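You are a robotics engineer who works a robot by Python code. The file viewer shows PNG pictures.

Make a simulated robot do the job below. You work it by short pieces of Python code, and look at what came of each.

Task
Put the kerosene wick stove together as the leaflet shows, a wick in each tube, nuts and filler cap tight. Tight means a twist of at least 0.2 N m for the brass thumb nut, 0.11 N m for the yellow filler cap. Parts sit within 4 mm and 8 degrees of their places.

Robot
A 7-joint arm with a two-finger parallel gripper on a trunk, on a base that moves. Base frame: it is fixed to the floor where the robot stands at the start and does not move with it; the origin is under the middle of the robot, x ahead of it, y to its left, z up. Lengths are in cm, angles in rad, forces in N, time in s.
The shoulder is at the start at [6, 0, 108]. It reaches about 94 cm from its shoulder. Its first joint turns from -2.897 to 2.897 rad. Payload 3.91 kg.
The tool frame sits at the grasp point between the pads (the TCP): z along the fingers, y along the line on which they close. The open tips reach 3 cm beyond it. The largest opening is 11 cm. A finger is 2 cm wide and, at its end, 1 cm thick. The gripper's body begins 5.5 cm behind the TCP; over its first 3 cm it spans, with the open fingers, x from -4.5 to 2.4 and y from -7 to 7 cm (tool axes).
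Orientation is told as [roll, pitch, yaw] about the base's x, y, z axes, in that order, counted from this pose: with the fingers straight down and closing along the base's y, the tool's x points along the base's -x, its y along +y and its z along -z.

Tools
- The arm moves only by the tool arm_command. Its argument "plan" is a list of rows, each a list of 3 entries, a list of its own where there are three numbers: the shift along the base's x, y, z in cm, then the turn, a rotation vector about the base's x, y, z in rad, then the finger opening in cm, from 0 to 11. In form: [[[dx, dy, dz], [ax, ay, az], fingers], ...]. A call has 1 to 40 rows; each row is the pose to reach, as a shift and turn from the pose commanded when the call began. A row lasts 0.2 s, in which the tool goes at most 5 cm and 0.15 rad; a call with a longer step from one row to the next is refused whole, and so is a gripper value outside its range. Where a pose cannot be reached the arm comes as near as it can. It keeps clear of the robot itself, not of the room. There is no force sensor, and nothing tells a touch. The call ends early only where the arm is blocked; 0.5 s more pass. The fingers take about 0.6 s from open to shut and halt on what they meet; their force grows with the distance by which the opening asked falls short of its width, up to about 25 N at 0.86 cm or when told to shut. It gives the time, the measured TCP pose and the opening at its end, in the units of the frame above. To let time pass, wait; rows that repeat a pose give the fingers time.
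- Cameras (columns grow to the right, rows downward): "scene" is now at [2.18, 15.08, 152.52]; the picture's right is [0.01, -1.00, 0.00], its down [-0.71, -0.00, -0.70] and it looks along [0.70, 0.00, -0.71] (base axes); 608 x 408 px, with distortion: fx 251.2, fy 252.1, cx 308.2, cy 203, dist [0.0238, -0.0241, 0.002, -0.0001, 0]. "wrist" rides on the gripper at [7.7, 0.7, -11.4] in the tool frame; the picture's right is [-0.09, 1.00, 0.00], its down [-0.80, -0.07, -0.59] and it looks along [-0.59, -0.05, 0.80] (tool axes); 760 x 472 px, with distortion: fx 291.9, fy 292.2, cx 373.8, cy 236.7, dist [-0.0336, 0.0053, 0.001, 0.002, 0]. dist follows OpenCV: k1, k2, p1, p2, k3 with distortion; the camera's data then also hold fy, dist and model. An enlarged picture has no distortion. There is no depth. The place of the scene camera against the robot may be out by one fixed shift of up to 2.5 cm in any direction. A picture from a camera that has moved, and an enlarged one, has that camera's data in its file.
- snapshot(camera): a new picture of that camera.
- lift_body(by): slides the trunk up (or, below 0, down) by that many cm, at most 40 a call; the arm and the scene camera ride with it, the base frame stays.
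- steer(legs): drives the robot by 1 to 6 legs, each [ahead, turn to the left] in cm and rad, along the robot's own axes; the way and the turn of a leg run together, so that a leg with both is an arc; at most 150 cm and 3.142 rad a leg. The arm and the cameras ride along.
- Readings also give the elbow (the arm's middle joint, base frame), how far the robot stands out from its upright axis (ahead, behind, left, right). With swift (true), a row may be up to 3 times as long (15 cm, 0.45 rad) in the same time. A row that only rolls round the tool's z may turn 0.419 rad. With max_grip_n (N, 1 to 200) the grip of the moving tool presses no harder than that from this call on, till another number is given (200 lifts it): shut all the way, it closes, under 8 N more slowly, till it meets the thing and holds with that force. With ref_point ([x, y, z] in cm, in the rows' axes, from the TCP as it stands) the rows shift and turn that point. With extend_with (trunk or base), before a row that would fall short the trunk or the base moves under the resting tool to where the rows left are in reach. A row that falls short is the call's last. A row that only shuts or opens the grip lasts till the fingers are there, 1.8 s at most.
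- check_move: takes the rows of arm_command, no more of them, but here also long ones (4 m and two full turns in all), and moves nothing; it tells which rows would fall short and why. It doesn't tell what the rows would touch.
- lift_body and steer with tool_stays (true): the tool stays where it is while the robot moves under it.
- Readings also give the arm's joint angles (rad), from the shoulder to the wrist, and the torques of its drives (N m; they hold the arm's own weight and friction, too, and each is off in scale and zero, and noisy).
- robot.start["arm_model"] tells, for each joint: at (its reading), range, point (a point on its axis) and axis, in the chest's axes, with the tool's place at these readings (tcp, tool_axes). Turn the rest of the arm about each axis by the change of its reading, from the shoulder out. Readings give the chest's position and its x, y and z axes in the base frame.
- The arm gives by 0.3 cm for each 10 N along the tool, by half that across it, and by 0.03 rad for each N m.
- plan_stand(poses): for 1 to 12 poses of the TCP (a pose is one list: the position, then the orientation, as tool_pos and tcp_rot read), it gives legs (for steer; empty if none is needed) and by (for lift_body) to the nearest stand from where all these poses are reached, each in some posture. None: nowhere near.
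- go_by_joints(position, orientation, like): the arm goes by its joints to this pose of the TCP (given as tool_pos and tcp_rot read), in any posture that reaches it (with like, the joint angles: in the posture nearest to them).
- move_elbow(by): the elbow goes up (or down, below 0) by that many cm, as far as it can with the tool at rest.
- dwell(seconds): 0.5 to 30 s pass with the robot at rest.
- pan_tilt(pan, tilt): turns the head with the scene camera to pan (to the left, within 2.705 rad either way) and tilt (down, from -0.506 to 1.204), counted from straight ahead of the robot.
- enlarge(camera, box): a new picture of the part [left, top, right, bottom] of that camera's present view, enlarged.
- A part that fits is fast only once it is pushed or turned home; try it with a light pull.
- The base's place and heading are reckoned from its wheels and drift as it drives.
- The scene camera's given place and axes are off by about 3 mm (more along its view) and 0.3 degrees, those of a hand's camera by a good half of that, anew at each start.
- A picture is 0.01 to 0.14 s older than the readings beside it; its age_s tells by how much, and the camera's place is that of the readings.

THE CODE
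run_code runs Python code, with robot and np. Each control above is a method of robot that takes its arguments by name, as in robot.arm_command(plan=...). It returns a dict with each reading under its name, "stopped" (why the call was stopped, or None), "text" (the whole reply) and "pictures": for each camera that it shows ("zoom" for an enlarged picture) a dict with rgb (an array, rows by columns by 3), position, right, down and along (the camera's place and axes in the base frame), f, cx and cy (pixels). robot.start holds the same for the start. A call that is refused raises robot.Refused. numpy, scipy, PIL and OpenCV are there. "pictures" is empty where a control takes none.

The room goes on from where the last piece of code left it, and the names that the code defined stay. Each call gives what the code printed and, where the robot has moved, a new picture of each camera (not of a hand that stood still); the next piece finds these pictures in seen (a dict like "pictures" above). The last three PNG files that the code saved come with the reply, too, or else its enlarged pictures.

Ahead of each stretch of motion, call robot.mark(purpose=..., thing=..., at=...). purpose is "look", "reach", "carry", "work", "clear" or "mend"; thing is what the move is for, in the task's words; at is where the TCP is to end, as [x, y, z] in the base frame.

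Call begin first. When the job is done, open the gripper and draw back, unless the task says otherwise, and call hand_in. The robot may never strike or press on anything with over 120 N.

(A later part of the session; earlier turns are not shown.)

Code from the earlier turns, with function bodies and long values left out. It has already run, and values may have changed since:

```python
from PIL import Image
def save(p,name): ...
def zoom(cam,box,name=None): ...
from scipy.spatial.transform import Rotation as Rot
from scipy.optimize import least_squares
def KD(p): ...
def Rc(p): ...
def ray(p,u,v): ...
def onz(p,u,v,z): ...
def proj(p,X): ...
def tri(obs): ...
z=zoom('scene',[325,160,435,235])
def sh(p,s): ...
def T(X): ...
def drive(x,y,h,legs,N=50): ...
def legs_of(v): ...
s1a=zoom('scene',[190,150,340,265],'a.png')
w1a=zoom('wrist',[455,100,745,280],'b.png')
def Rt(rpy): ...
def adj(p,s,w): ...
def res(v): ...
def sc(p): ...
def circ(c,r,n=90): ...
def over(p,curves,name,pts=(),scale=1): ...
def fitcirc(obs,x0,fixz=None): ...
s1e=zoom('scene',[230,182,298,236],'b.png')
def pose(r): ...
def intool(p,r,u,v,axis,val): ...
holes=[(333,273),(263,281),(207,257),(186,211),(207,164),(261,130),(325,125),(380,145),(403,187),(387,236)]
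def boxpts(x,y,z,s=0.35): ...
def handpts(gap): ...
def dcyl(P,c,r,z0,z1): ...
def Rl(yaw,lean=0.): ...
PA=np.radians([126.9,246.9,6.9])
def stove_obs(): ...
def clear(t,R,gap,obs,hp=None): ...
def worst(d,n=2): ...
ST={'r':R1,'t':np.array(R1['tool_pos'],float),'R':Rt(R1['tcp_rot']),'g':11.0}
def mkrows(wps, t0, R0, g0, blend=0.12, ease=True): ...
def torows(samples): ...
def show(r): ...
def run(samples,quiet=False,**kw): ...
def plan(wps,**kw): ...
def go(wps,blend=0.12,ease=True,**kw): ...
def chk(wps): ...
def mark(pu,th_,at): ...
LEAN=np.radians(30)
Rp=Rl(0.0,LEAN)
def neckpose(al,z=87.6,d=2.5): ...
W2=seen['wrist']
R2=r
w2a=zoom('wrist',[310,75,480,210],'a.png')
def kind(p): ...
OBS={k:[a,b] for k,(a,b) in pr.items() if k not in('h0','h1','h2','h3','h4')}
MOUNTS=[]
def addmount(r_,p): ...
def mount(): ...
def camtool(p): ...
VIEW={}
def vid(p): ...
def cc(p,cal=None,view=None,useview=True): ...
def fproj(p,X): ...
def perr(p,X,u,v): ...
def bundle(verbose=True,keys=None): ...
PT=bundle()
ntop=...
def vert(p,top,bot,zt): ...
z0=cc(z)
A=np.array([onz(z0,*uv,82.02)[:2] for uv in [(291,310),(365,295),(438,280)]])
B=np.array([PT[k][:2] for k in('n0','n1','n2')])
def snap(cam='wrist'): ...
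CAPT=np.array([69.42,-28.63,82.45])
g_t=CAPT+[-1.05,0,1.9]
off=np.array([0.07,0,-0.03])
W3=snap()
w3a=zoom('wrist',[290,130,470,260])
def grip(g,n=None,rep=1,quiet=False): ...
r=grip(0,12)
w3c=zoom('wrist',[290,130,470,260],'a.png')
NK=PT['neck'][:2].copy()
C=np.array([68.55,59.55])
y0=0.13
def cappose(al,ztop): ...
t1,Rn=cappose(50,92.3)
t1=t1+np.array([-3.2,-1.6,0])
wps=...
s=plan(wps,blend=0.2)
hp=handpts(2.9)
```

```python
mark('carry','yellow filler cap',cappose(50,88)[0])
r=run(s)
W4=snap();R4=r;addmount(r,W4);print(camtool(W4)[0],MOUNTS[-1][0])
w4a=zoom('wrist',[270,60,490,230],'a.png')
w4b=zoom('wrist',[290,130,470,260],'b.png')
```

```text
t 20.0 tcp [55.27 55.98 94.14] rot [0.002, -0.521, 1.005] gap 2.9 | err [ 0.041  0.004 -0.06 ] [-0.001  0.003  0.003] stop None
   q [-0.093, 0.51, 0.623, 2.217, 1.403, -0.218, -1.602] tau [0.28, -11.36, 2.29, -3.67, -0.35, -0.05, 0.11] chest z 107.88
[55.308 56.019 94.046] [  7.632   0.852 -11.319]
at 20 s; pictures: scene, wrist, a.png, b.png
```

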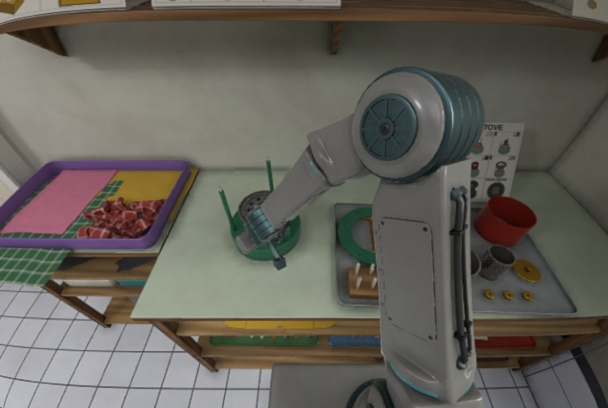

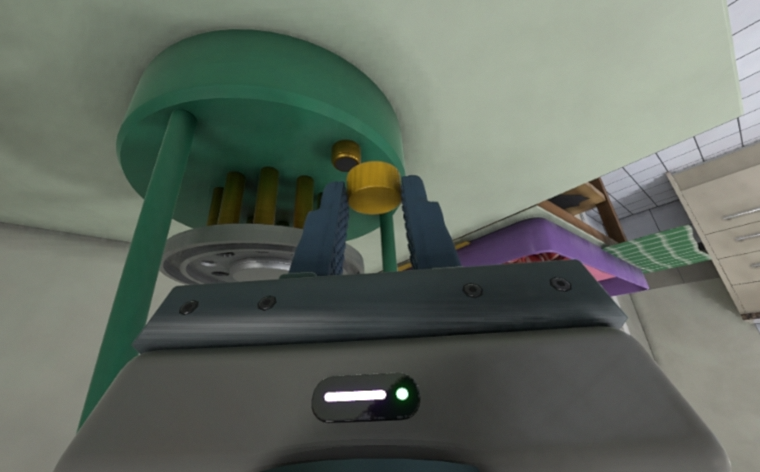

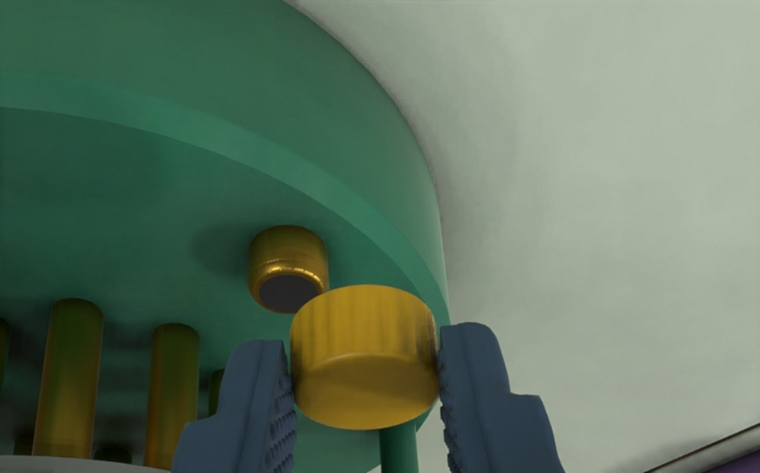

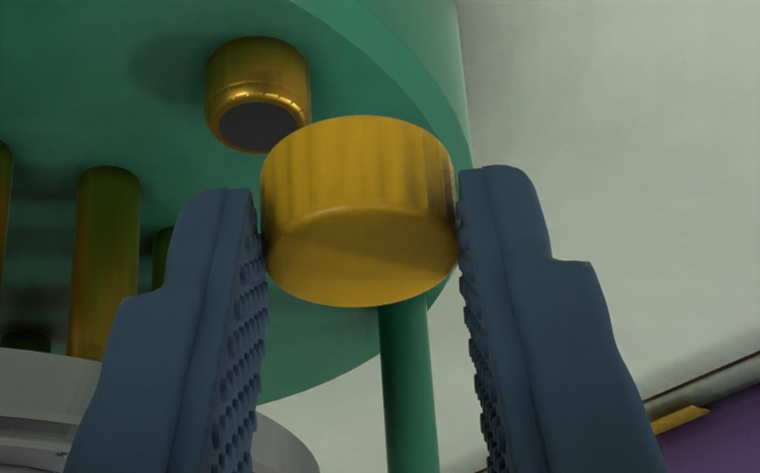

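```python
w4c=zoom('wrist',[320,130,380,180],'a.png')
w4d=zoom('wrist',[150,200,380,300],'b.png')
OBS['neck']=[(s1a,272,328),(w1a,297,130),(w4b,258,126)]
PT=bundle(False);print(PT['neck'],PT['postL'],[PT['h%d'%i] for i in range(5)],[np.round(perr(cc(p),PT['neck'],u,v),1) for p,u,v in OBS['neck']])
def capin(p):
    t,R=camtool(p);return t,R
t3,Rr3=camtool(w3c);print(t3, Rr3.T@(CAPT-t3))
print(fitcirc([(cc(w3c),[(263,255),(290,221),(358,204),(425,213),(459,245),(430,287),(362,306),(295,293)])],[69.4,-28.6,1.45],82.45))
print(fitcirc([(cc(w3c),[(261,165),(290,132),(356,114),(420,125),(450,155)])],[69.4,-28.6,1.45],81.0))
over(cc(w1a),[circ(PT['neck'],.75),circ(PT['neck']-[0,0,1.55],1.0)],'c.png',scale=1.3)
```

```text
scene [ 0.748 -1.265  1.402] [-6.261 -0.068 -0.758] 
wrist [-0.262 -0.162  0.215] [-2.522  3.177  2.714] sd [0.042 0.069 0.112] [3.509 2.264 1.81 ] tip [0.937 2.991 0.055] rms 0.36782143840311904
[59.066 58.387 87.301] [ 62.268  68.138 105.024] [array([65.32 , 56.516, 92.526]), array([64.127, 59.119, 92.472]), array([64.667, 61.908, 92.491]), array([66.739, 63.878, 92.477]), array([69.522, 64.244, 92.498])] [array([0.4, 0.5]), array([0. , 0.3]), array([0.1, 0.1])]
[ 68.189 -28.604  84.238] [-0.176 -0.023  2.164]
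(array([ 68.976, -28.571,   1.394]), np.float64(0.03645782466904968))
(array([ 69.019, -28.58 ,   1.421]), np.float64(0.010841477405580058))
at 20 s; pictures: a.png, b.png, c.png
```

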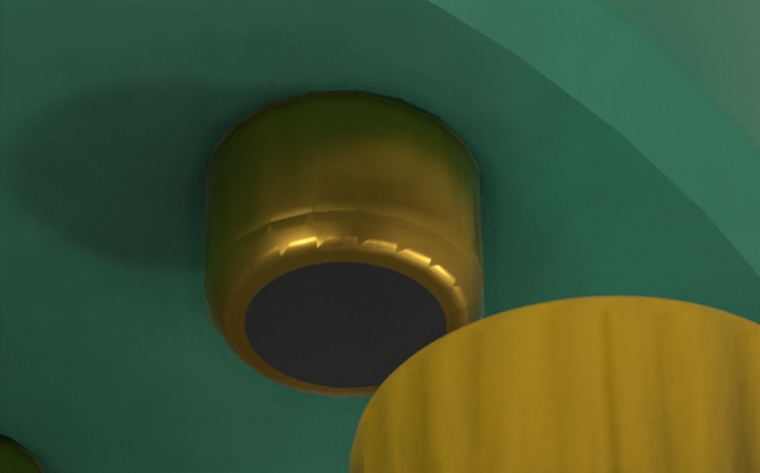

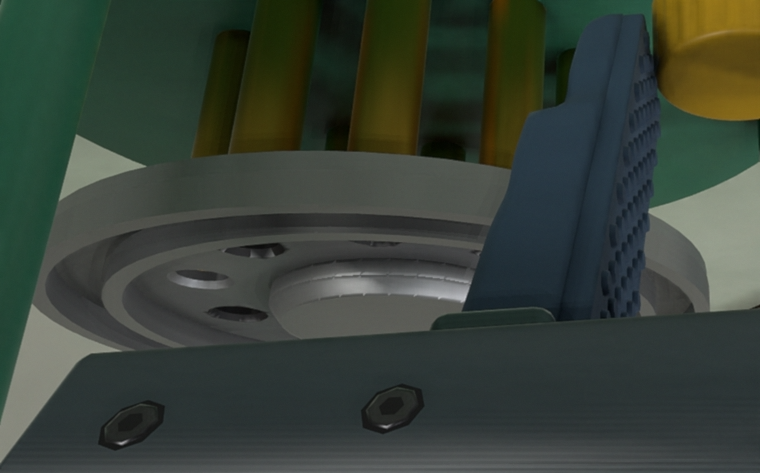

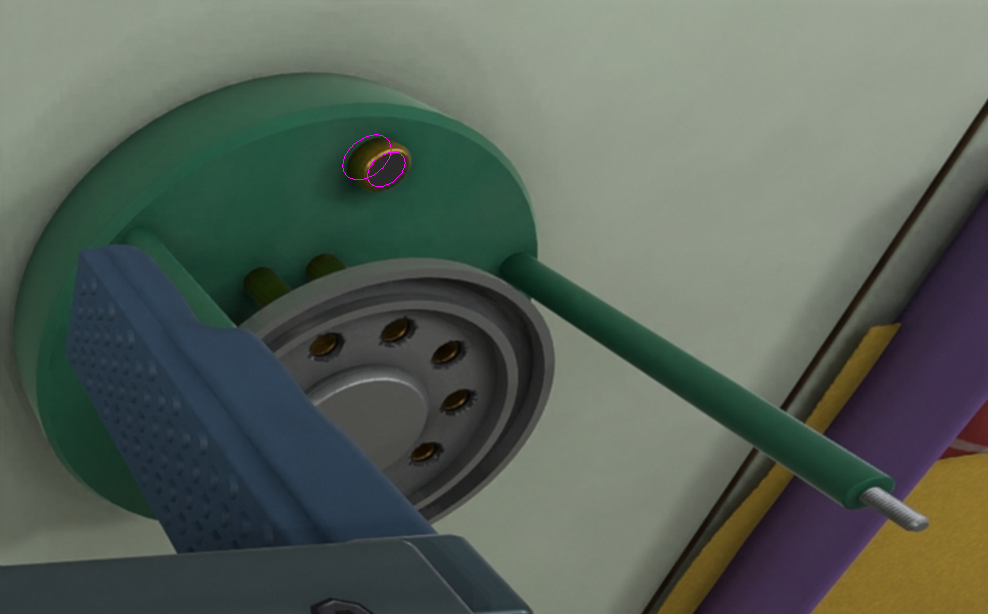

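```python
OBS['neck']=[(s1a,272,328),(w1a,297,130),(w4c,346,325)]
PT=bundle(False);print(PT['neck']);NK=PT['neck'][:2].copy();ZN=PT['neck'][2]
print(fitcirc([(cc(s1e),holes)],[68,59,4.5],92.5))
print([fitcirc([(cc(w4c),[(207,165),(240,120),(290,98),(340,91),(400,100),(450,127),(478,165)])],[59,58,1],zz) for zz in (85.9,86.0,86.1)])
def cappose(al,zb):
    Rz=Rot.from_euler('z',y0+np.radians(al)).as_matrix();return np.r_[NK,zb]+Rz@[-1.18,0,3.39],Rl(y0+np.radians(al),LEAN)
C=np.array([68.63,59.68]);POST=[C+10.55*np.array([np.cos(a),np.sin(a)]) for a in PA]
def stove_obs(): return [('plate',C,7.78,91.9,93.35),('tank',C,12,80,86.0)]+[('post%d'%i,p,0.8,86,103.2) for i,p in enumerate(POST)]+[('stud%d'%i,p,0.35,103,105.2) for i,p in enumerate(POST)]
for al,zb,gp in [(50,87.6,2.9),(50,86.4,3.6),(-50,86.2,3.6)]: print(worst(clear(*cappose(al,zb),gp,stove_obs()),3))
off=np.array([0.05,0.02,-0.08])
t,Rn=cappose(50,87.65)
r=go([(t-off+[-0.8,-0.4,1.2],Rn,0,2.0),(t-off,Rn,0,1.2)])
W5=snap();R5=r;addmount(r,W5);print(camtool(W5)[0],t)
w5=zoom('wrist',[320,130,430,220])
over(cc(w5),[circ(np.r_[NK,87.65],1.46),circ(np.r_[NK,86.0],1.08)],'a.png')
```

```text
scene [ 0.747 -1.264  1.399] [-6.237 -0.076 -0.731] 
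wrist [-0.262 -0.161  0.211] [-2.506  3.205  2.736] sd [0.042 0.068 0.111] [3.498 2.264 1.81 ] tip [0.937 2.991 0.056] rms 0.3674934113557274
[59.063 58.387 87.309]
(array([68.704, 59.719,  4.616]), np.float64(0.04744311452765171))
[(array([59.181, 58.523,  1.049]), np.float64(0.0064402751196526165)), (array([59.104, 58.434,  1.041]), np.float64(0.006394340350210692)), (array([59.026, 58.345,  1.034]), np.float64(0.006348404643316652))]
[('fing-plate', 0.17), ('fing-tank', 1.84), ('body-post1', 2.1)]
[('fing-plate', 0.52), ('fing-tank', 0.64), ('body-post1', 2.1)]
[('fing-tank', 0.44), ('fing-plate', 0.59), ('body-plate', 2.09)]
t 21.4 tcp [58.4  57.44 90.97] rot [0.002, -0.523, 1.004] gap 2.9 | err [ 0.022  0.068 -0.15 ] [0.    0.002 0.002] stop None
   q [-0.094, 0.637, 0.593, 2.122, 1.302, -0.237, -1.574] tau [-0.29, -13.15, 2.37, -3.29, -0.15, 0.06, 0.01] chest z 107.89
[58.476 57.59  91.062] [58.428 57.392 91.04 ]
at 21 s; pictures: scene, wrist, a.png
```

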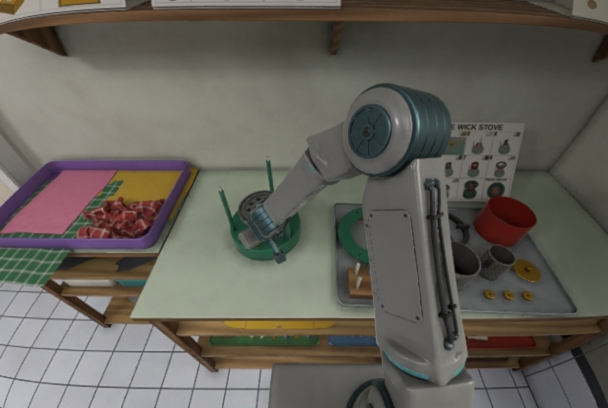

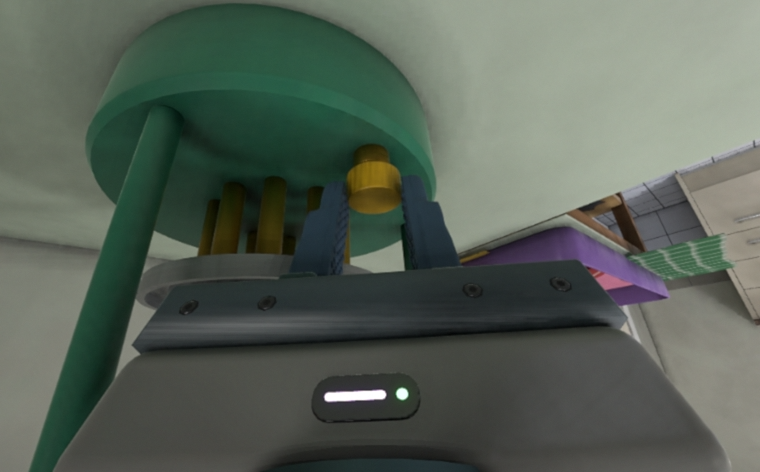

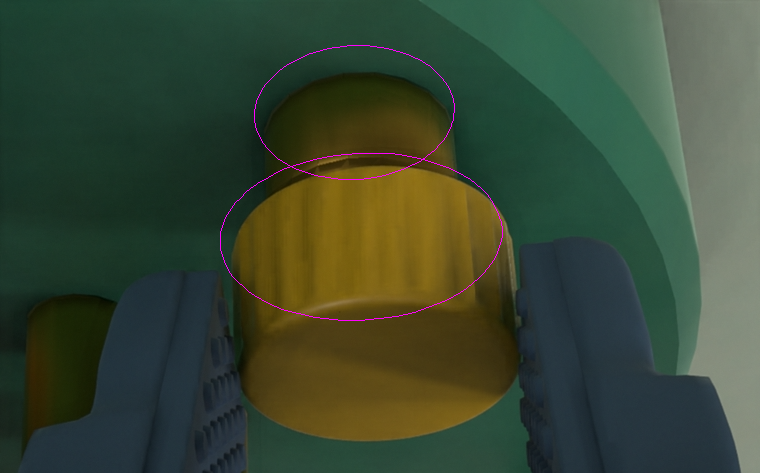

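```python
def fuse(p,r_):
    if kind(p)!='wrist' or p.get('fused'): return p
    m,M=mount();t,R=pose(r_);q=dict(p)
    Rm=Rot.from_matrix([R@M,Rc(p)]).mean().as_matrix()
    q['position']=0.72*(t+R@m)+0.28*np.array(p['position']);q['right'],q['down'],q['along']=Rm.T;q['fused']=True;return q
def wz(box,name=None): return fuse(zoom('wrist',box,name),ST['r'])
def note_mount():
    p=snap();addmount(ST['r'],p);return fuse(p,ST['r'])
w5f=fuse(w5,R5)
mark('work','yellow filler cap',cappose(50,86.65)[0])
t,Rn=cappose(50,86.65)
r=go([(t-off,Rn,0,0.4)])
W6=note_mount()
w6=wz([320,130,430,220])
over(cc(w6),[circ(np.r_[NK,86.65],1.46),circ(np.r_[NK,86.05],1.04)],'a.png')
```

```text
t 22.9 tcp [58.29 57.31 90.46] rot [0.0, -0.526, 1.008] gap 2.9 | err [-0.088 -0.062  0.34 ] [ 0.002 -0.001  0.005] stop None
   q [-0.072, 0.665, 0.62, 2.128, 1.225, -0.264, -1.517] tau [0.64, -10.24, 1.95, -2.48, -0.16, -0.12, 0.04] chest z 107.89
at 23 s; pictures: scene, wrist, a.png
```

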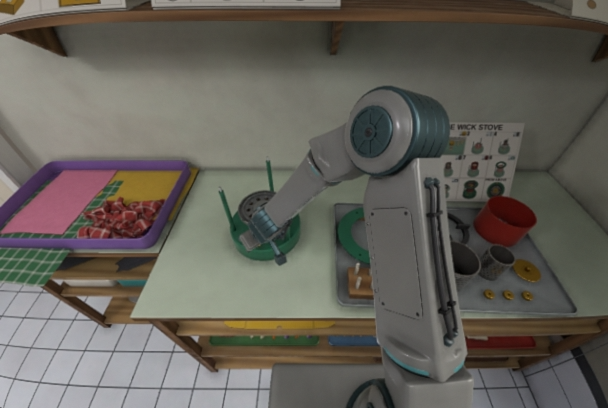

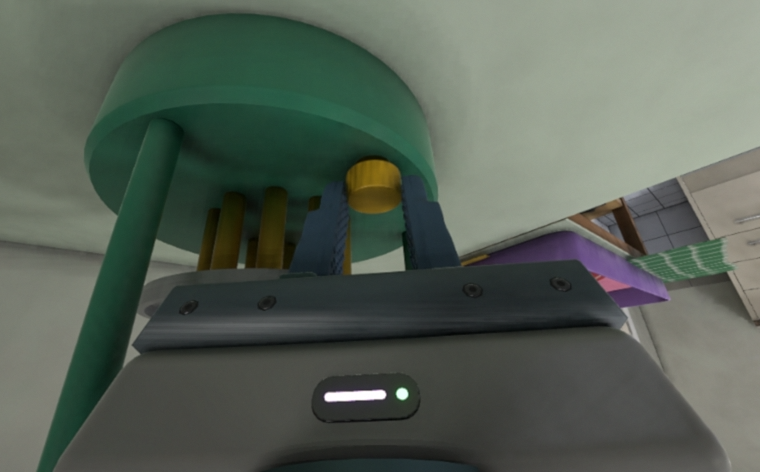

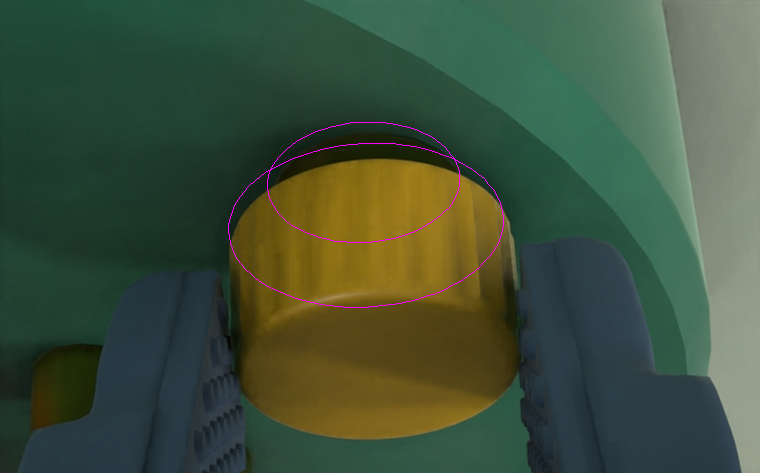

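```python
def prof(n):
    # trapezoid profile, n samples ending at 1
    v=np.ones(n);k=min(2,n//2)
    for i in range(k): v[i]=v[-1-i]=(i+1)/(k+1)
    return np.cumsum(v)/v.sum()
def caparc(a0,a1,z0,z1,g,step=7.2):
    n=int(np.ceil(abs(a1-a0)/step))+2;out=[]
    for s in prof(n):
        t,R=cappose(a0+(a1-a0)*s,z0+(z1-z0)*min(1,s*1.0));out.append((t-off,R,g))
    return out
s=caparc(50,-50,86.85,86.78,0)
r=run(s)
W7=note_mount()
w7=wz([320,130,430,220])
over(cc(w7),[circ(np.r_[NK,86.65],1.46),circ(np.r_[NK,86.05],1.04)],'a.png')
```

```text
t 26.3 tcp [57.96 59.31 90.34] rot [0.0, -0.517, -0.734] gap 2.9 | err [-0.184  0.145  0.09 ] [0.004 0.005 0.009] stop None
   q [-0.422, 0.881, 0.588, 1.632, 2.112, -1.213, -0.625] tau [2.59, -14.97, 1.54, -2.49, 0.18, -1.38, 0.11] chest z 108.04
at 26 s; pictures: scene, wrist, a.png
```

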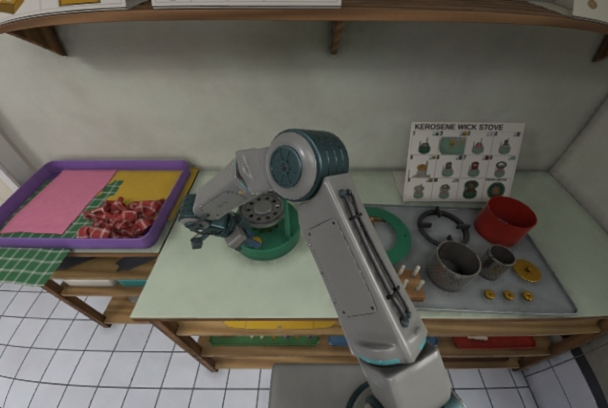

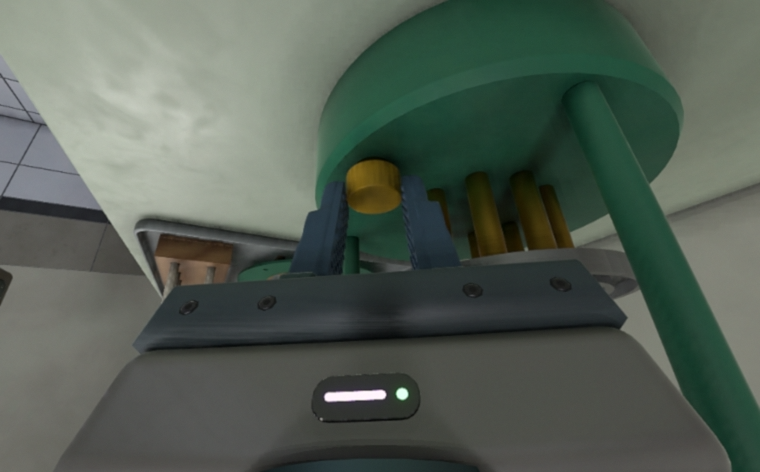

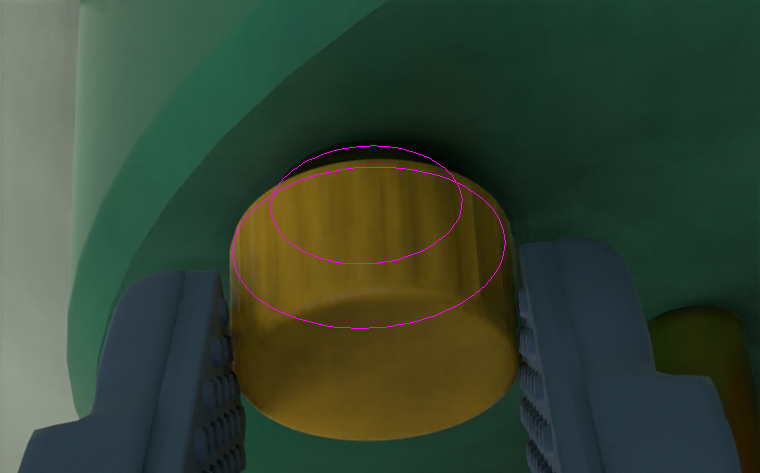

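```python
NK=NK+[-0.11,0.04]
def hold(g): return [(ST['t'],ST['R'],g)]
def capstroke(zb0,zb1,a0=50,a1=-50,afrom=-50,n=12):
    back=caparc(afrom,a0,zb0,zb0,3.65,step=8.2)
    run(hold(3.65)+back+[(back[-1][0],back[-1][1],0)],max_grip_n=n)
    note_mount();A=wz([320,130,430,220])
    run(caparc(a0,a1,zb0,zb1,0))
    note_mount();B=wz([320,130,430,220])
    im=np.hstack([A['rgb'][110:460,200:550],B['rgb'][110:460,200:550]]).astype(float)
    Image.fromarray(np.clip(im*1.8,0,255).astype(np.uint8)).resize((1050,525)).save('a.png')
    return A,B
A,B=capstroke(86.85,86.73)
```

```text
t 31.2 tcp [58.4  57.4  90.35] rot [-0.005, -0.524, 1.004] gap 2.9 | err [ 0.132 -0.012  0.03 ] [-0.002 -0.004 -0.001] stop None
   q [-0.07, 0.665, 0.63, 2.128, 1.243, -0.279, -1.529] tau [-0.29, -12.24, 3.55, -2.28, -0.3, 0.29, 0.07] chest z 108.0
t 34.7 tcp [58.11 59.44 90.21] rot [0.008, -0.523, -0.739] gap 2.9 | err [0.076 0.235 0.01 ] [ 0.006 -0.004  0.008] stop None
   q [-0.421, 0.885, 0.592, 1.635, 2.101, -1.215, -0.611] tau [-0.2, -14.93, 2.78, -1.9, 0.97, -1.06, 0.07] chest z 108.07
at 35 s; pictures: scene, wrist, a.png
```

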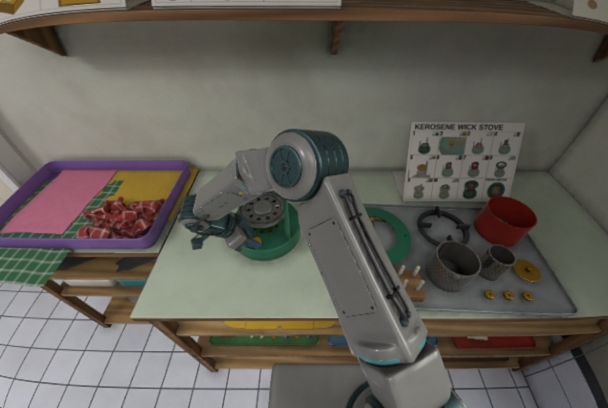

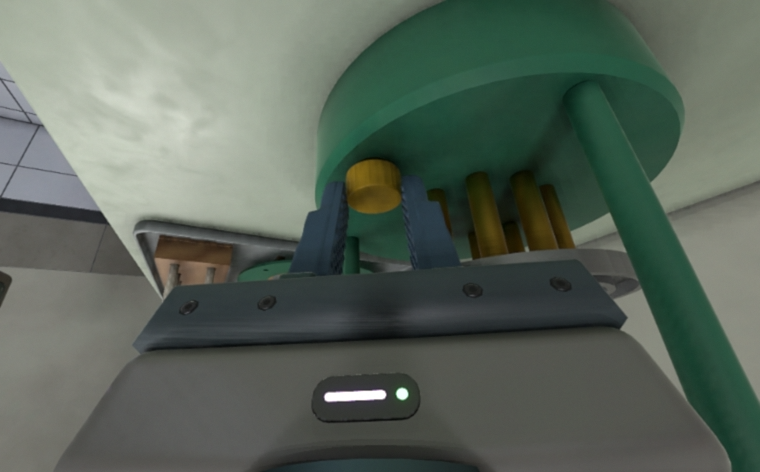

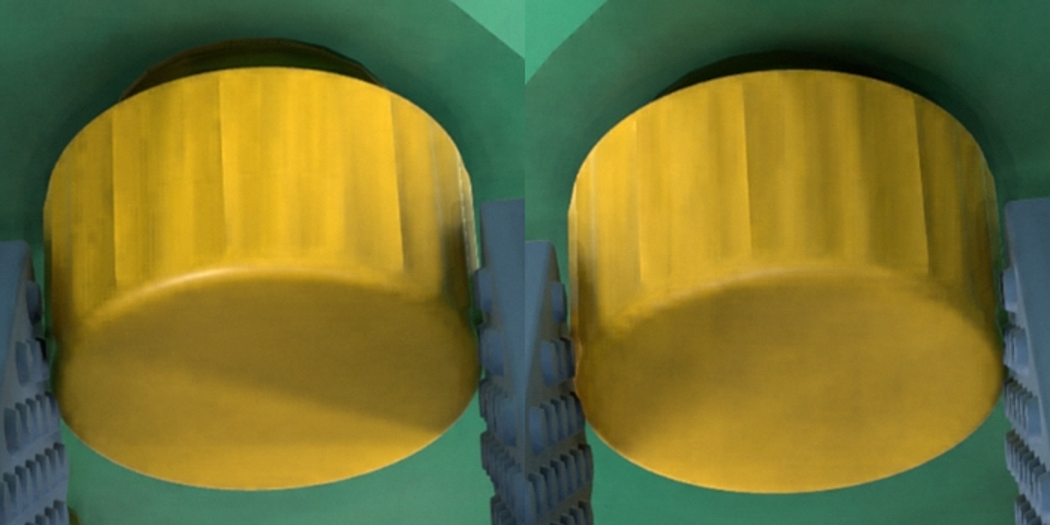

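```python
NK=NK+[0.04,0.07]
A,B=capstroke(86.73,86.63)
```

```text
t 39.4 tcp [58.46 57.43 90.07] rot [-0.002, -0.525, 1.003] gap 2.94 | err [ 0.152 -0.052 -0.13 ] [ 0.    -0.002 -0.001] stop None
   q [-0.079, 0.674, 0.618, 2.121, 1.216, -0.272, -1.508] tau [-0.29, -13.64, 2.95, -3.31, -0.2, 0.08, -0.01] chest z 108.13
t 43.0 tcp [58.21 59.23 90.06] rot [-0.001, -0.526, -0.741] gap 2.9 | err [ 0.136 -0.045 -0.04 ] [-0.002 -0.001  0.001] stop None
   q [-0.414, 0.897, 0.602, 1.627, 2.096, -1.23, -0.611] tau [-1.52, -16.02, 3.91, -3.11, 0.57, -0.47, 0.11] chest z 108.02
at 43 s; pictures: scene, wrist, a.png
```

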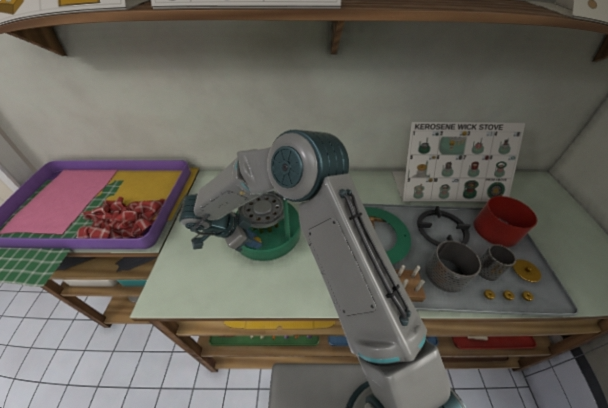

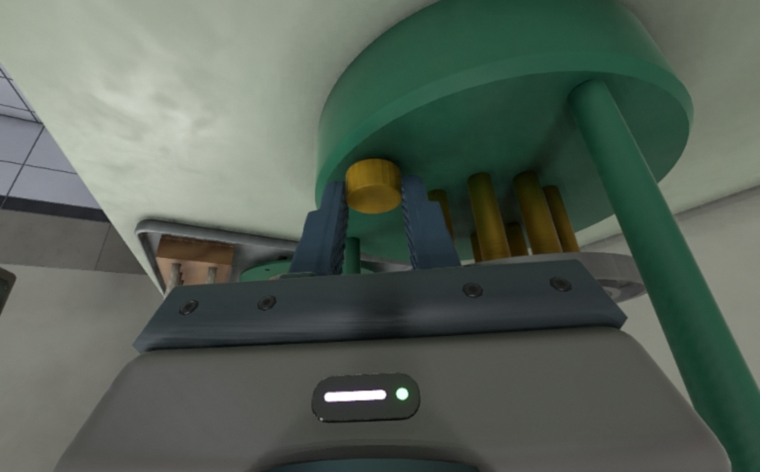

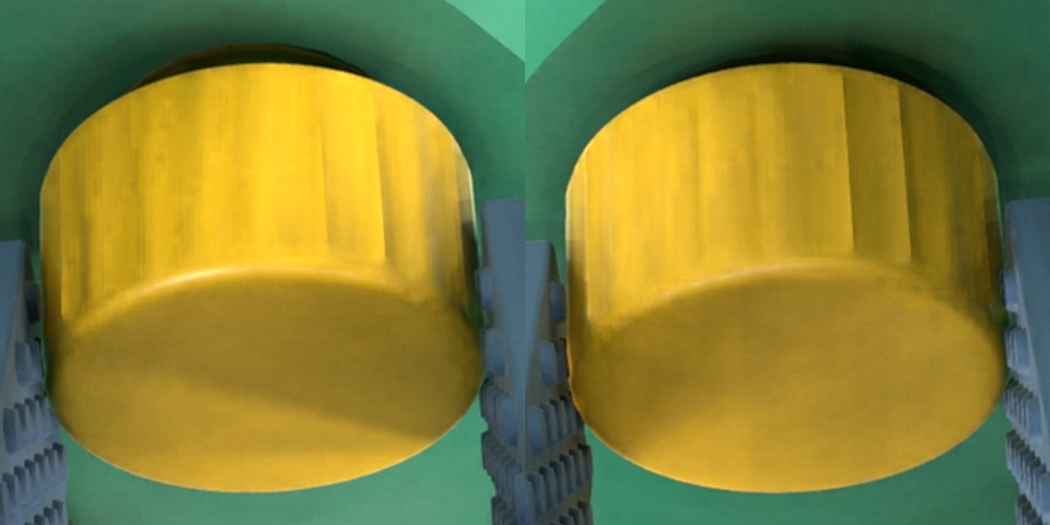

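```python
s8=zoom('scene',[190,150,340,265],'a.png')
s8e=zoom('scene',[230,182,298,236],'b.png')
print(s1a['position'],s8['position'])
for k,a,b in [('L',(142,134),None),('R',(373,161),None),('F',(312,26),None)]:
    X=onz(cc(s1a),*a,105.02);print(k,X,proj(cc(s8),X))
over(cc(s8),[circ([68.68,59.7,93.3],7.4),circ([68.68,59.7,93.3],6.0)],'c.png',pts=[onz(cc(s1a),*a,105.02) for a in [(142,134),(373,161),(312,26)]],scale=1.6)
```

```text
[ 17.73  29.8  152.52] [ 17.79  29.83 152.51]
L [ 62.219  68.114 105.02 ] [[142.381 133.925]]
R [ 64.617  49.827 105.02 ] [[373.575 160.927]]
F [ 79.2    61.084 105.02 ] [[312.457  25.764]]
at 43 s; pictures: a.png, b.png, c.png
```

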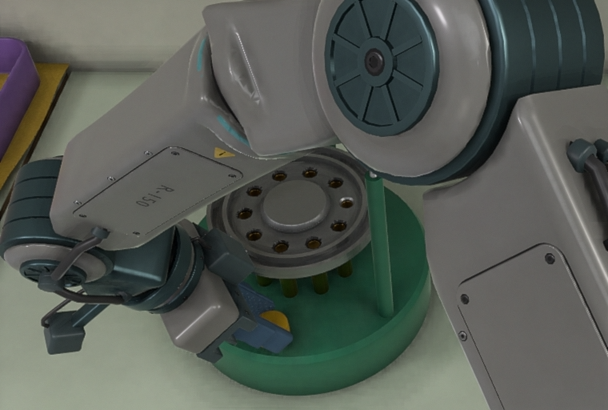

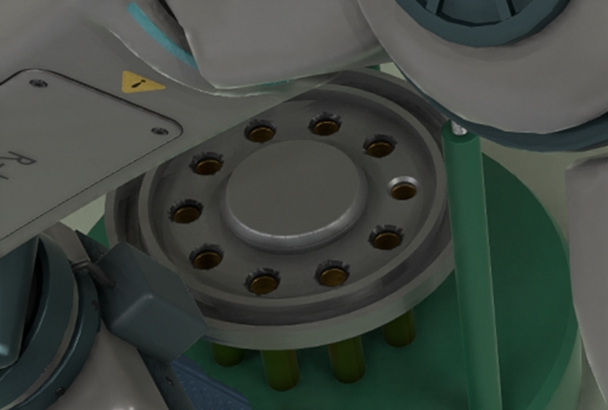

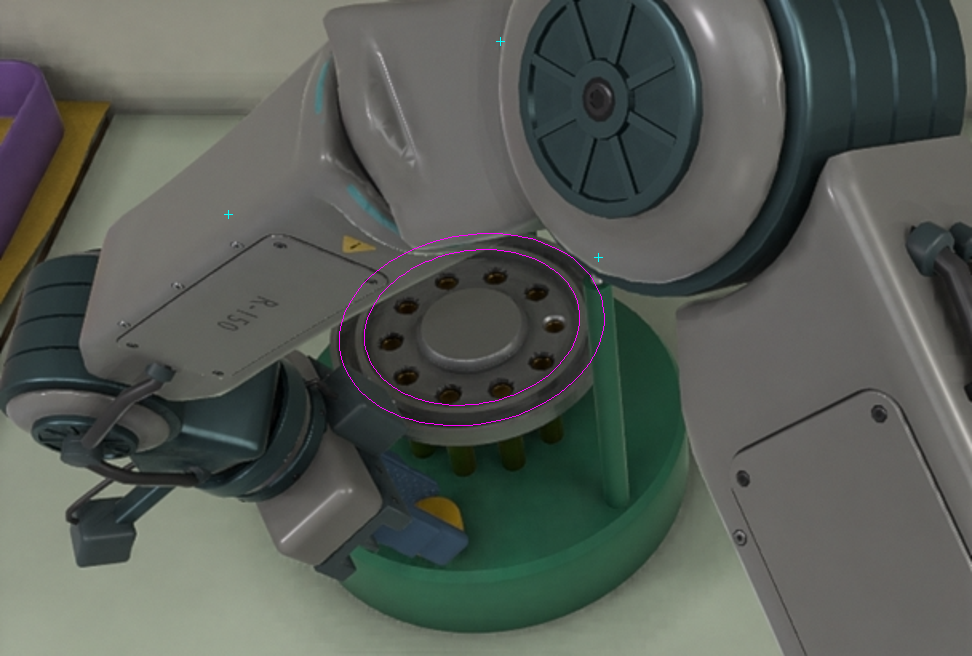

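```python
NK=NK+[0.07,-0.04]
A,B=capstroke(86.63,86.53)
s9e=zoom('scene',[230,182,298,236],'b.png')
```

```text
t 47.7 tcp [58.44 57.41 90.12] rot [0.002, -0.521, 1.001] gap 2.95 | err [ 0.062 -0.032  0.02 ] [-0.001  0.003 -0.001] stop None
   q [-0.073, 0.672, 0.621, 2.121, 1.243, -0.271, -1.531] tau [0.53, -12.82, 3.26, -3.25, -0.39, 0.09, 0.1] chest z 107.97
t 51.2 tcp [58.22 59.33 90.06] rot [0.002, -0.527, -0.74] gap 2.95 | err [0.076 0.095 0.06 ] [-0.001 -0.004  0.004] stop None
   q [-0.419, 0.894, 0.593, 1.628, 2.098, -1.222, -0.611] tau [-0.06, -15.49, 2.68, -2.64, 0.27, -0.63, 0.07] chest z 108.02
at 51 s; pictures: scene, wrist, a.png, b.png
```

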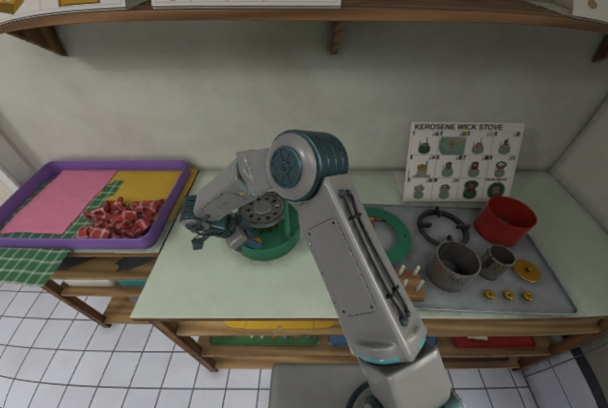

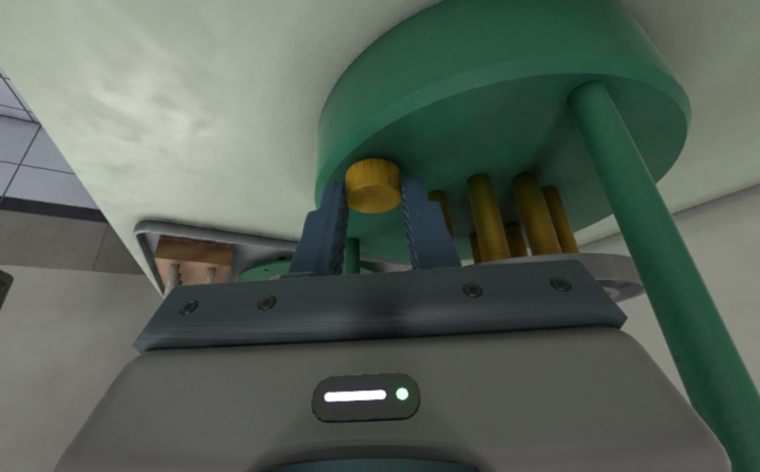

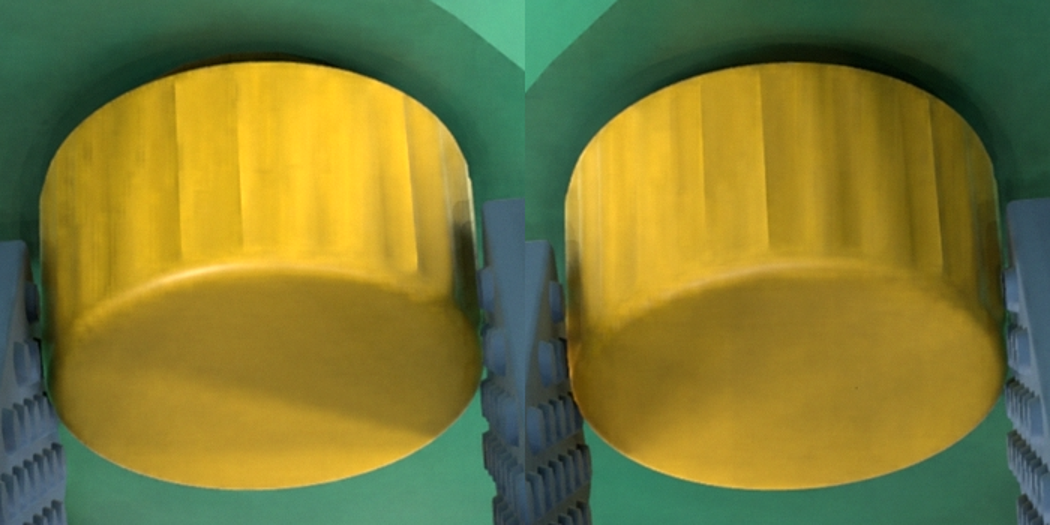

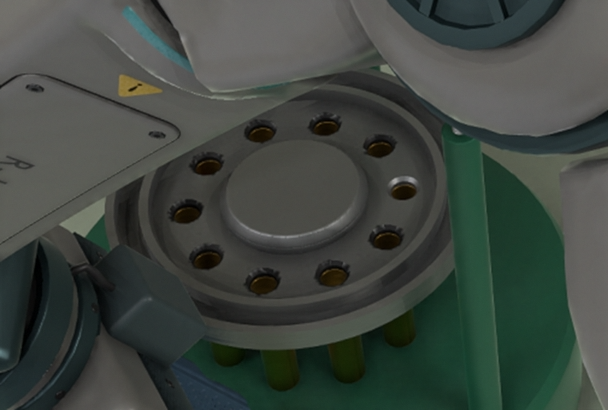

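```python
A,B=capstroke(86.55,86.47)
s9e=zoom('scene',[230,182,298,236],'b.png')
```

```text
t 56.3 tcp [58.47 57.4  90.02] rot [-0.004, -0.523, 1.003] gap 2.95 | err [ 0.092 -0.042  0.   ] [-0.002 -0.003 -0.002] stop None
   q [-0.061, 0.684, 0.641, 2.122, 1.227, -0.29, -1.524] tau [-0.48, -12.6, 3.8, -2.24, -0.26, 0.27, 0.07] chest z 108.02
t 59.8 tcp [58.18 59.35 89.91] rot [-0.004, -0.522, -0.736] gap 2.95 | err [ 0.036  0.115 -0.03 ] [-0.001  0.004  0.005] stop None
   q [-0.415, 0.897, 0.597, 1.627, 2.1, -1.223, -0.614] tau [1.58, -16.69, 2.79, -3.11, -0.59, -0.74, 0.02] chest z 108.02
at 60 s; pictures: scene, wrist, a.png, b.png
```

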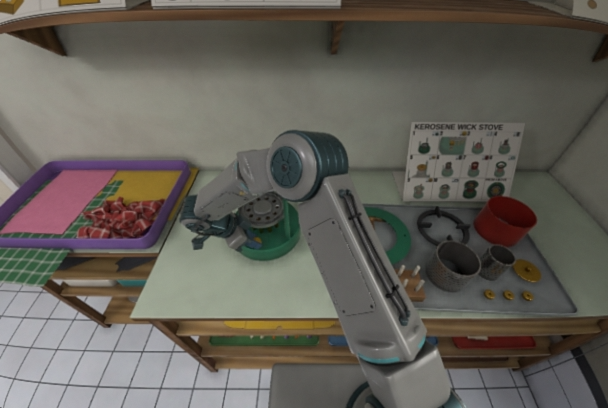

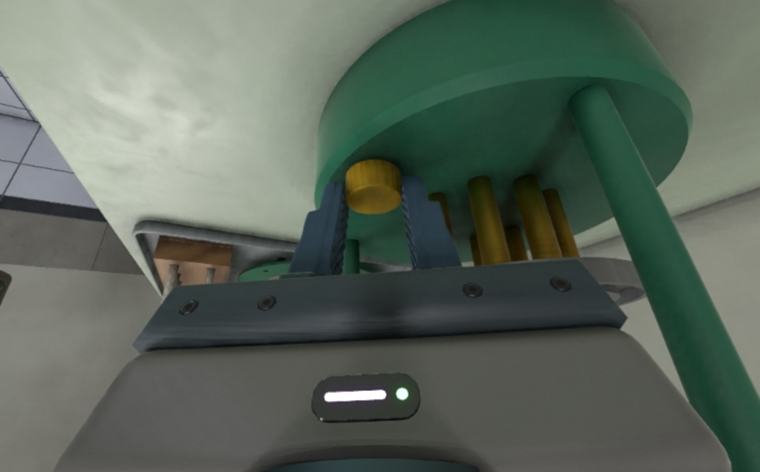

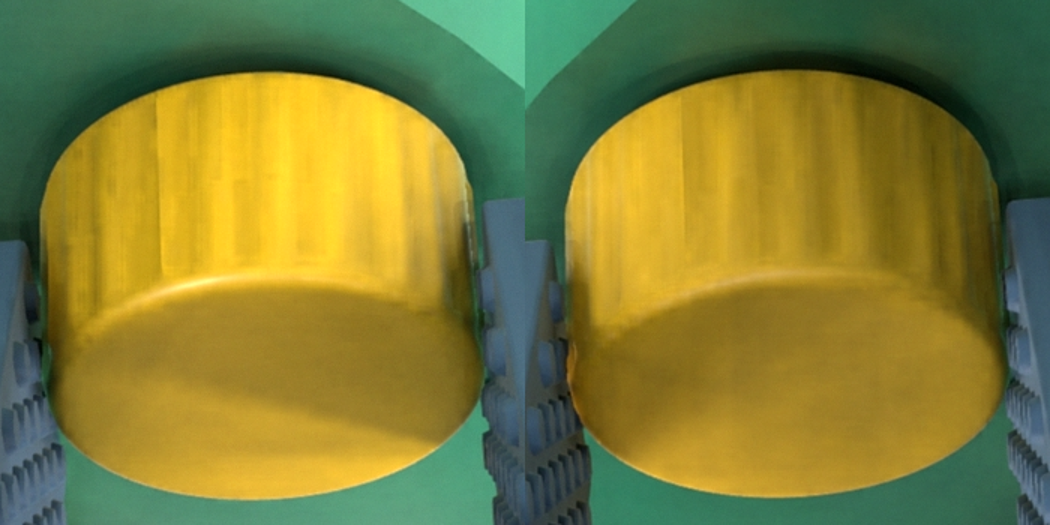

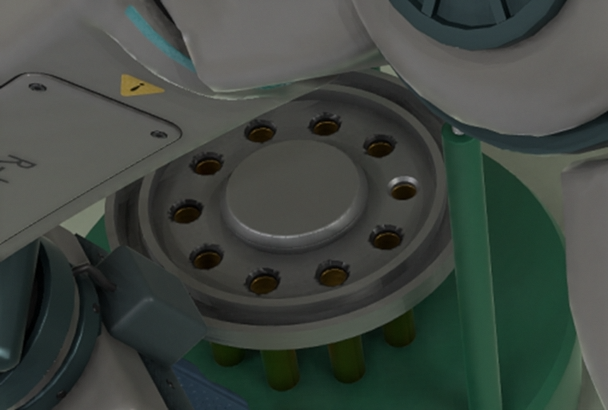

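```python
HIST=[(A,B)]
A,B=capstroke(86.5,86.43);HIST.append((A,B))
s9e=zoom('scene',[230,182,298,236],'b.png')
```

```text
t 64.5 tcp [58.38 57.38 89.98] rot [-0.006, -0.519, 1.002] gap 2.95 | err [ 0.002 -0.062  0.01 ] [-0.007 -0.002 -0.004] stop None
   q [-0.063, 0.684, 0.641, 2.121, 1.241, -0.291, -1.536] tau [-1.59, -13.59, 3.64, -3.45, -0.31, 0.37, -0.02] chest z 108.02
t 68.1 tcp [58.1  59.33 89.91] rot [-0.003, -0.527, -0.738] gap 2.95 | err [-0.044  0.095  0.01 ] [-0.004 -0.001  0.003] stop None
   q [-0.415, 0.897, 0.6, 1.627, 2.096, -1.227, -0.613] tau [0.02, -16.17, 2.9, -2.93, 0.33, -0.98, 0.09] chest z 107.99
at 68 s; pictures: scene, wrist, a.png, b.png
```

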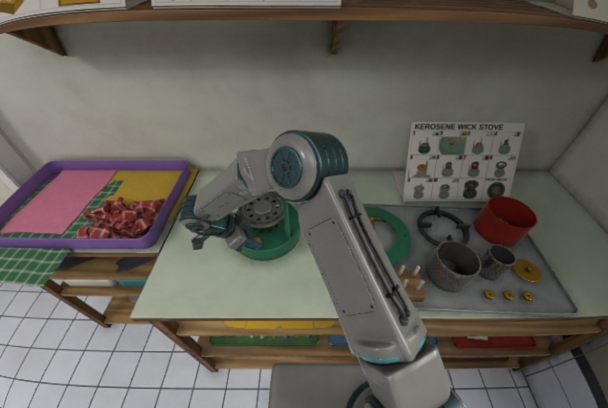

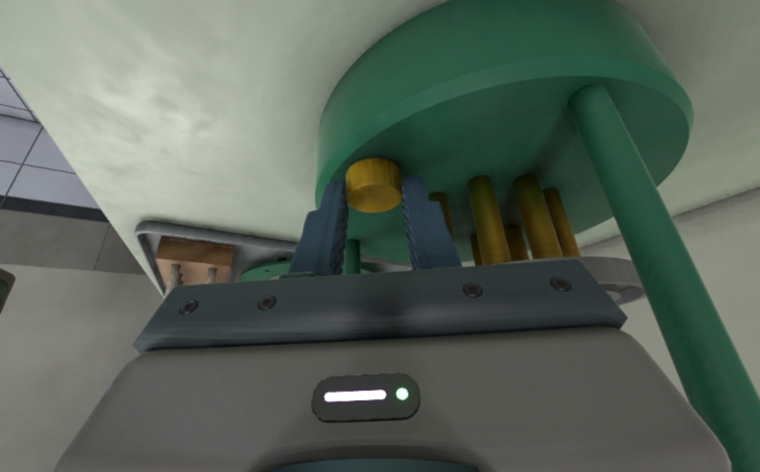

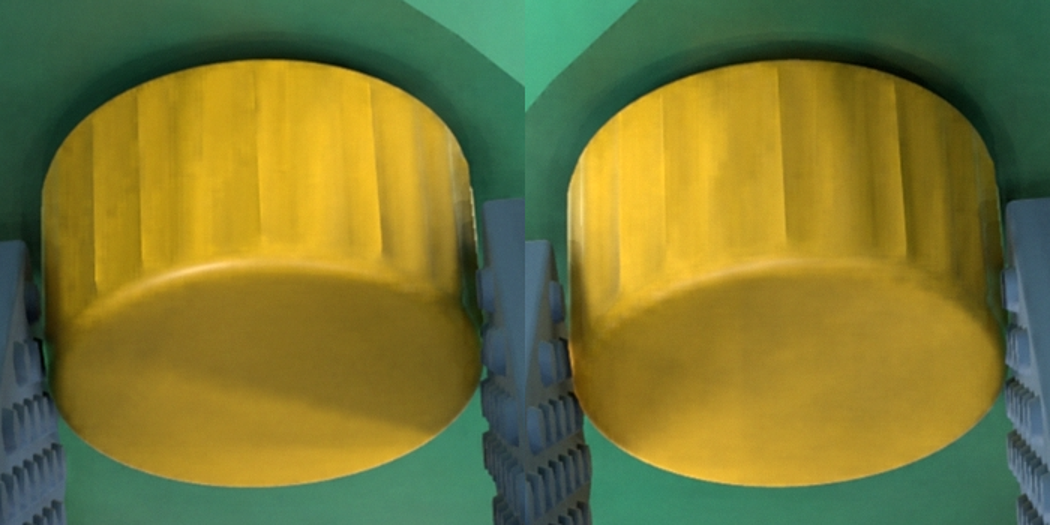

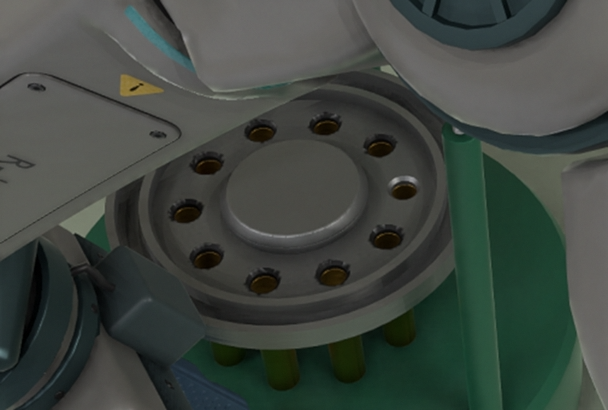

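```python
A,B=capstroke(86.42,86.36);HIST.append((A,B))
s9e=zoom('scene',[230,182,298,236],'b.png')
```

```text
t 73.1 tcp [58.53 57.48 90.06] rot [0.002, -0.524, 1.002] gap 2.94 | err [0.152 0.038 0.17 ] [0.001 0.001 0.   ] stop None
   q [-0.061, 0.682, 0.635, 2.121, 1.229, -0.283, -1.524] tau [0.11, -13.09, 2.95, -3.12, -0.37, -0.1, 0.07] chest z 108.0
t 76.9 tcp [58.11 59.23 89.72] rot [-0.001, -0.52, -0.745] gap 2.94 | err [-0.034 -0.005 -0.11 ] [ 0.002  0.003 -0.003] stop None
   q [-0.412, 0.902, 0.602, 1.623, 2.096, -1.229, -0.607] tau [0.03, -15.64, 2.68, -3.47, -0.2, -0.15, 0.1] chest z 108.09
at 77 s; pictures: scene, wrist, a.png, b.png
```

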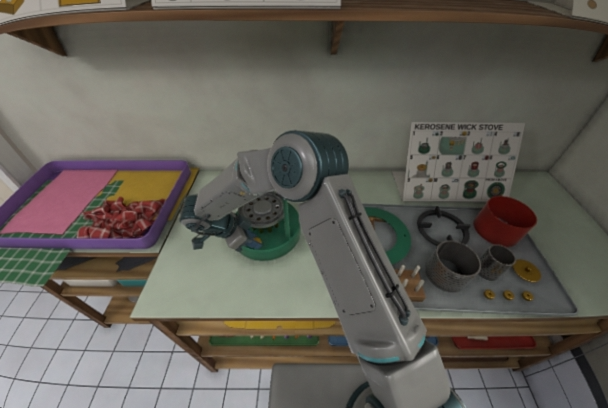

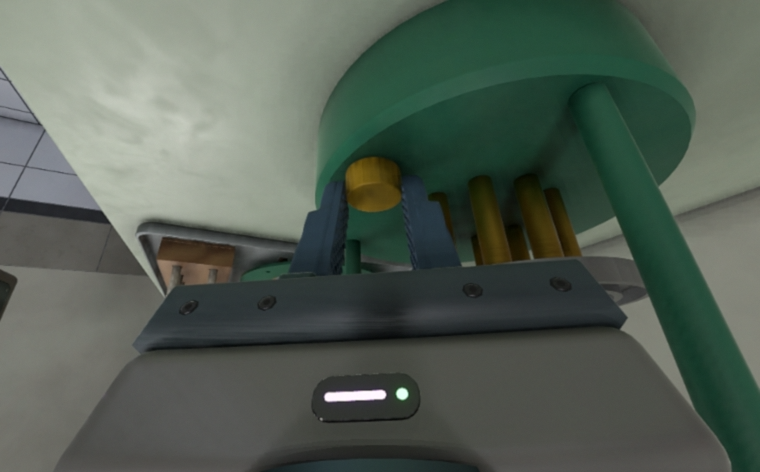

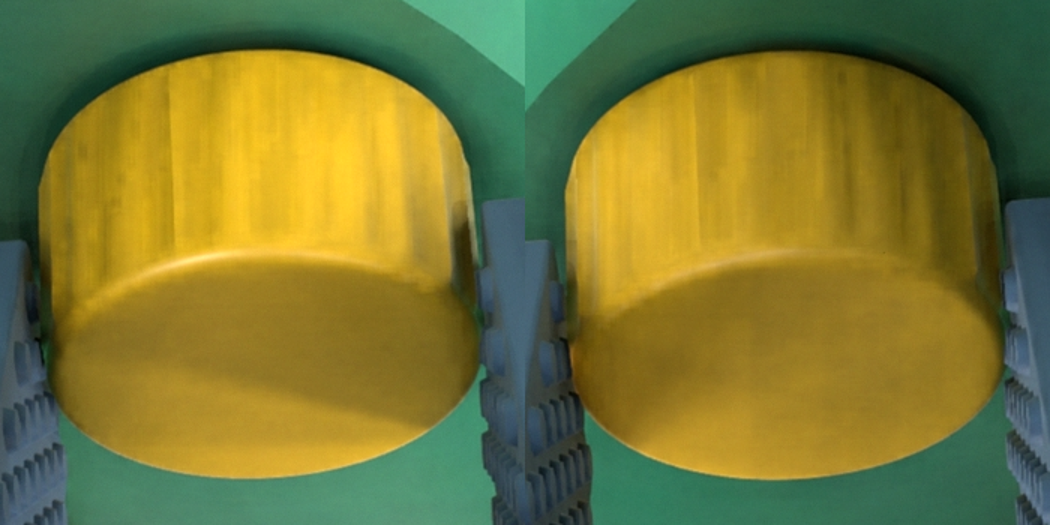

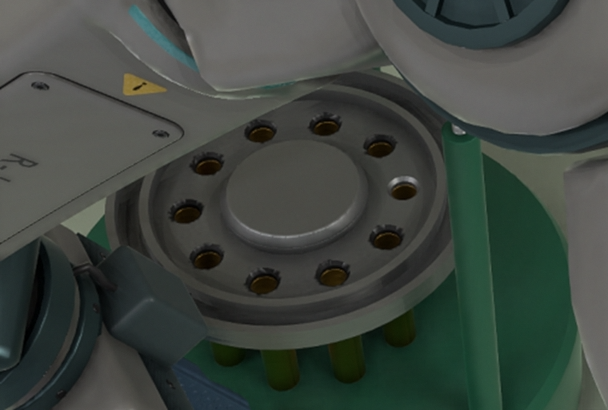

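```python
A,B=capstroke(86.33,86.27);HIST.append((A,B))
s9e=zoom('scene',[230,182,298,236],'b.png')
```

```text
t 81.7 tcp [58.43 57.44 89.77] rot [0.007, -0.524, 1.0] gap 2.94 | err [ 0.052 -0.002 -0.03 ] [0.004 0.005 0.001] stop None
   q [-0.051, 0.693, 0.646, 2.122, 1.203, -0.288, -1.506] tau [1.8, -12.88, 2.39, -2.79, -0.31, -0.53, 0.07] chest z 108.11
t 85.2 tcp [57.99 59.38 89.67] rot [-0.004, -0.52, -0.732] gap 2.95 | err [-0.154  0.145 -0.07 ] [-0.     0.005  0.009] stop None
   q [-0.401, 0.908, 0.618, 1.628, 2.08, -1.23, -0.607] tau [1.5, -16.46, 2.53, -3.02, 0.18, -0.9, 0.2] chest z 108.1
at 85 s; pictures: scene, wrist, a.png, b.png
```

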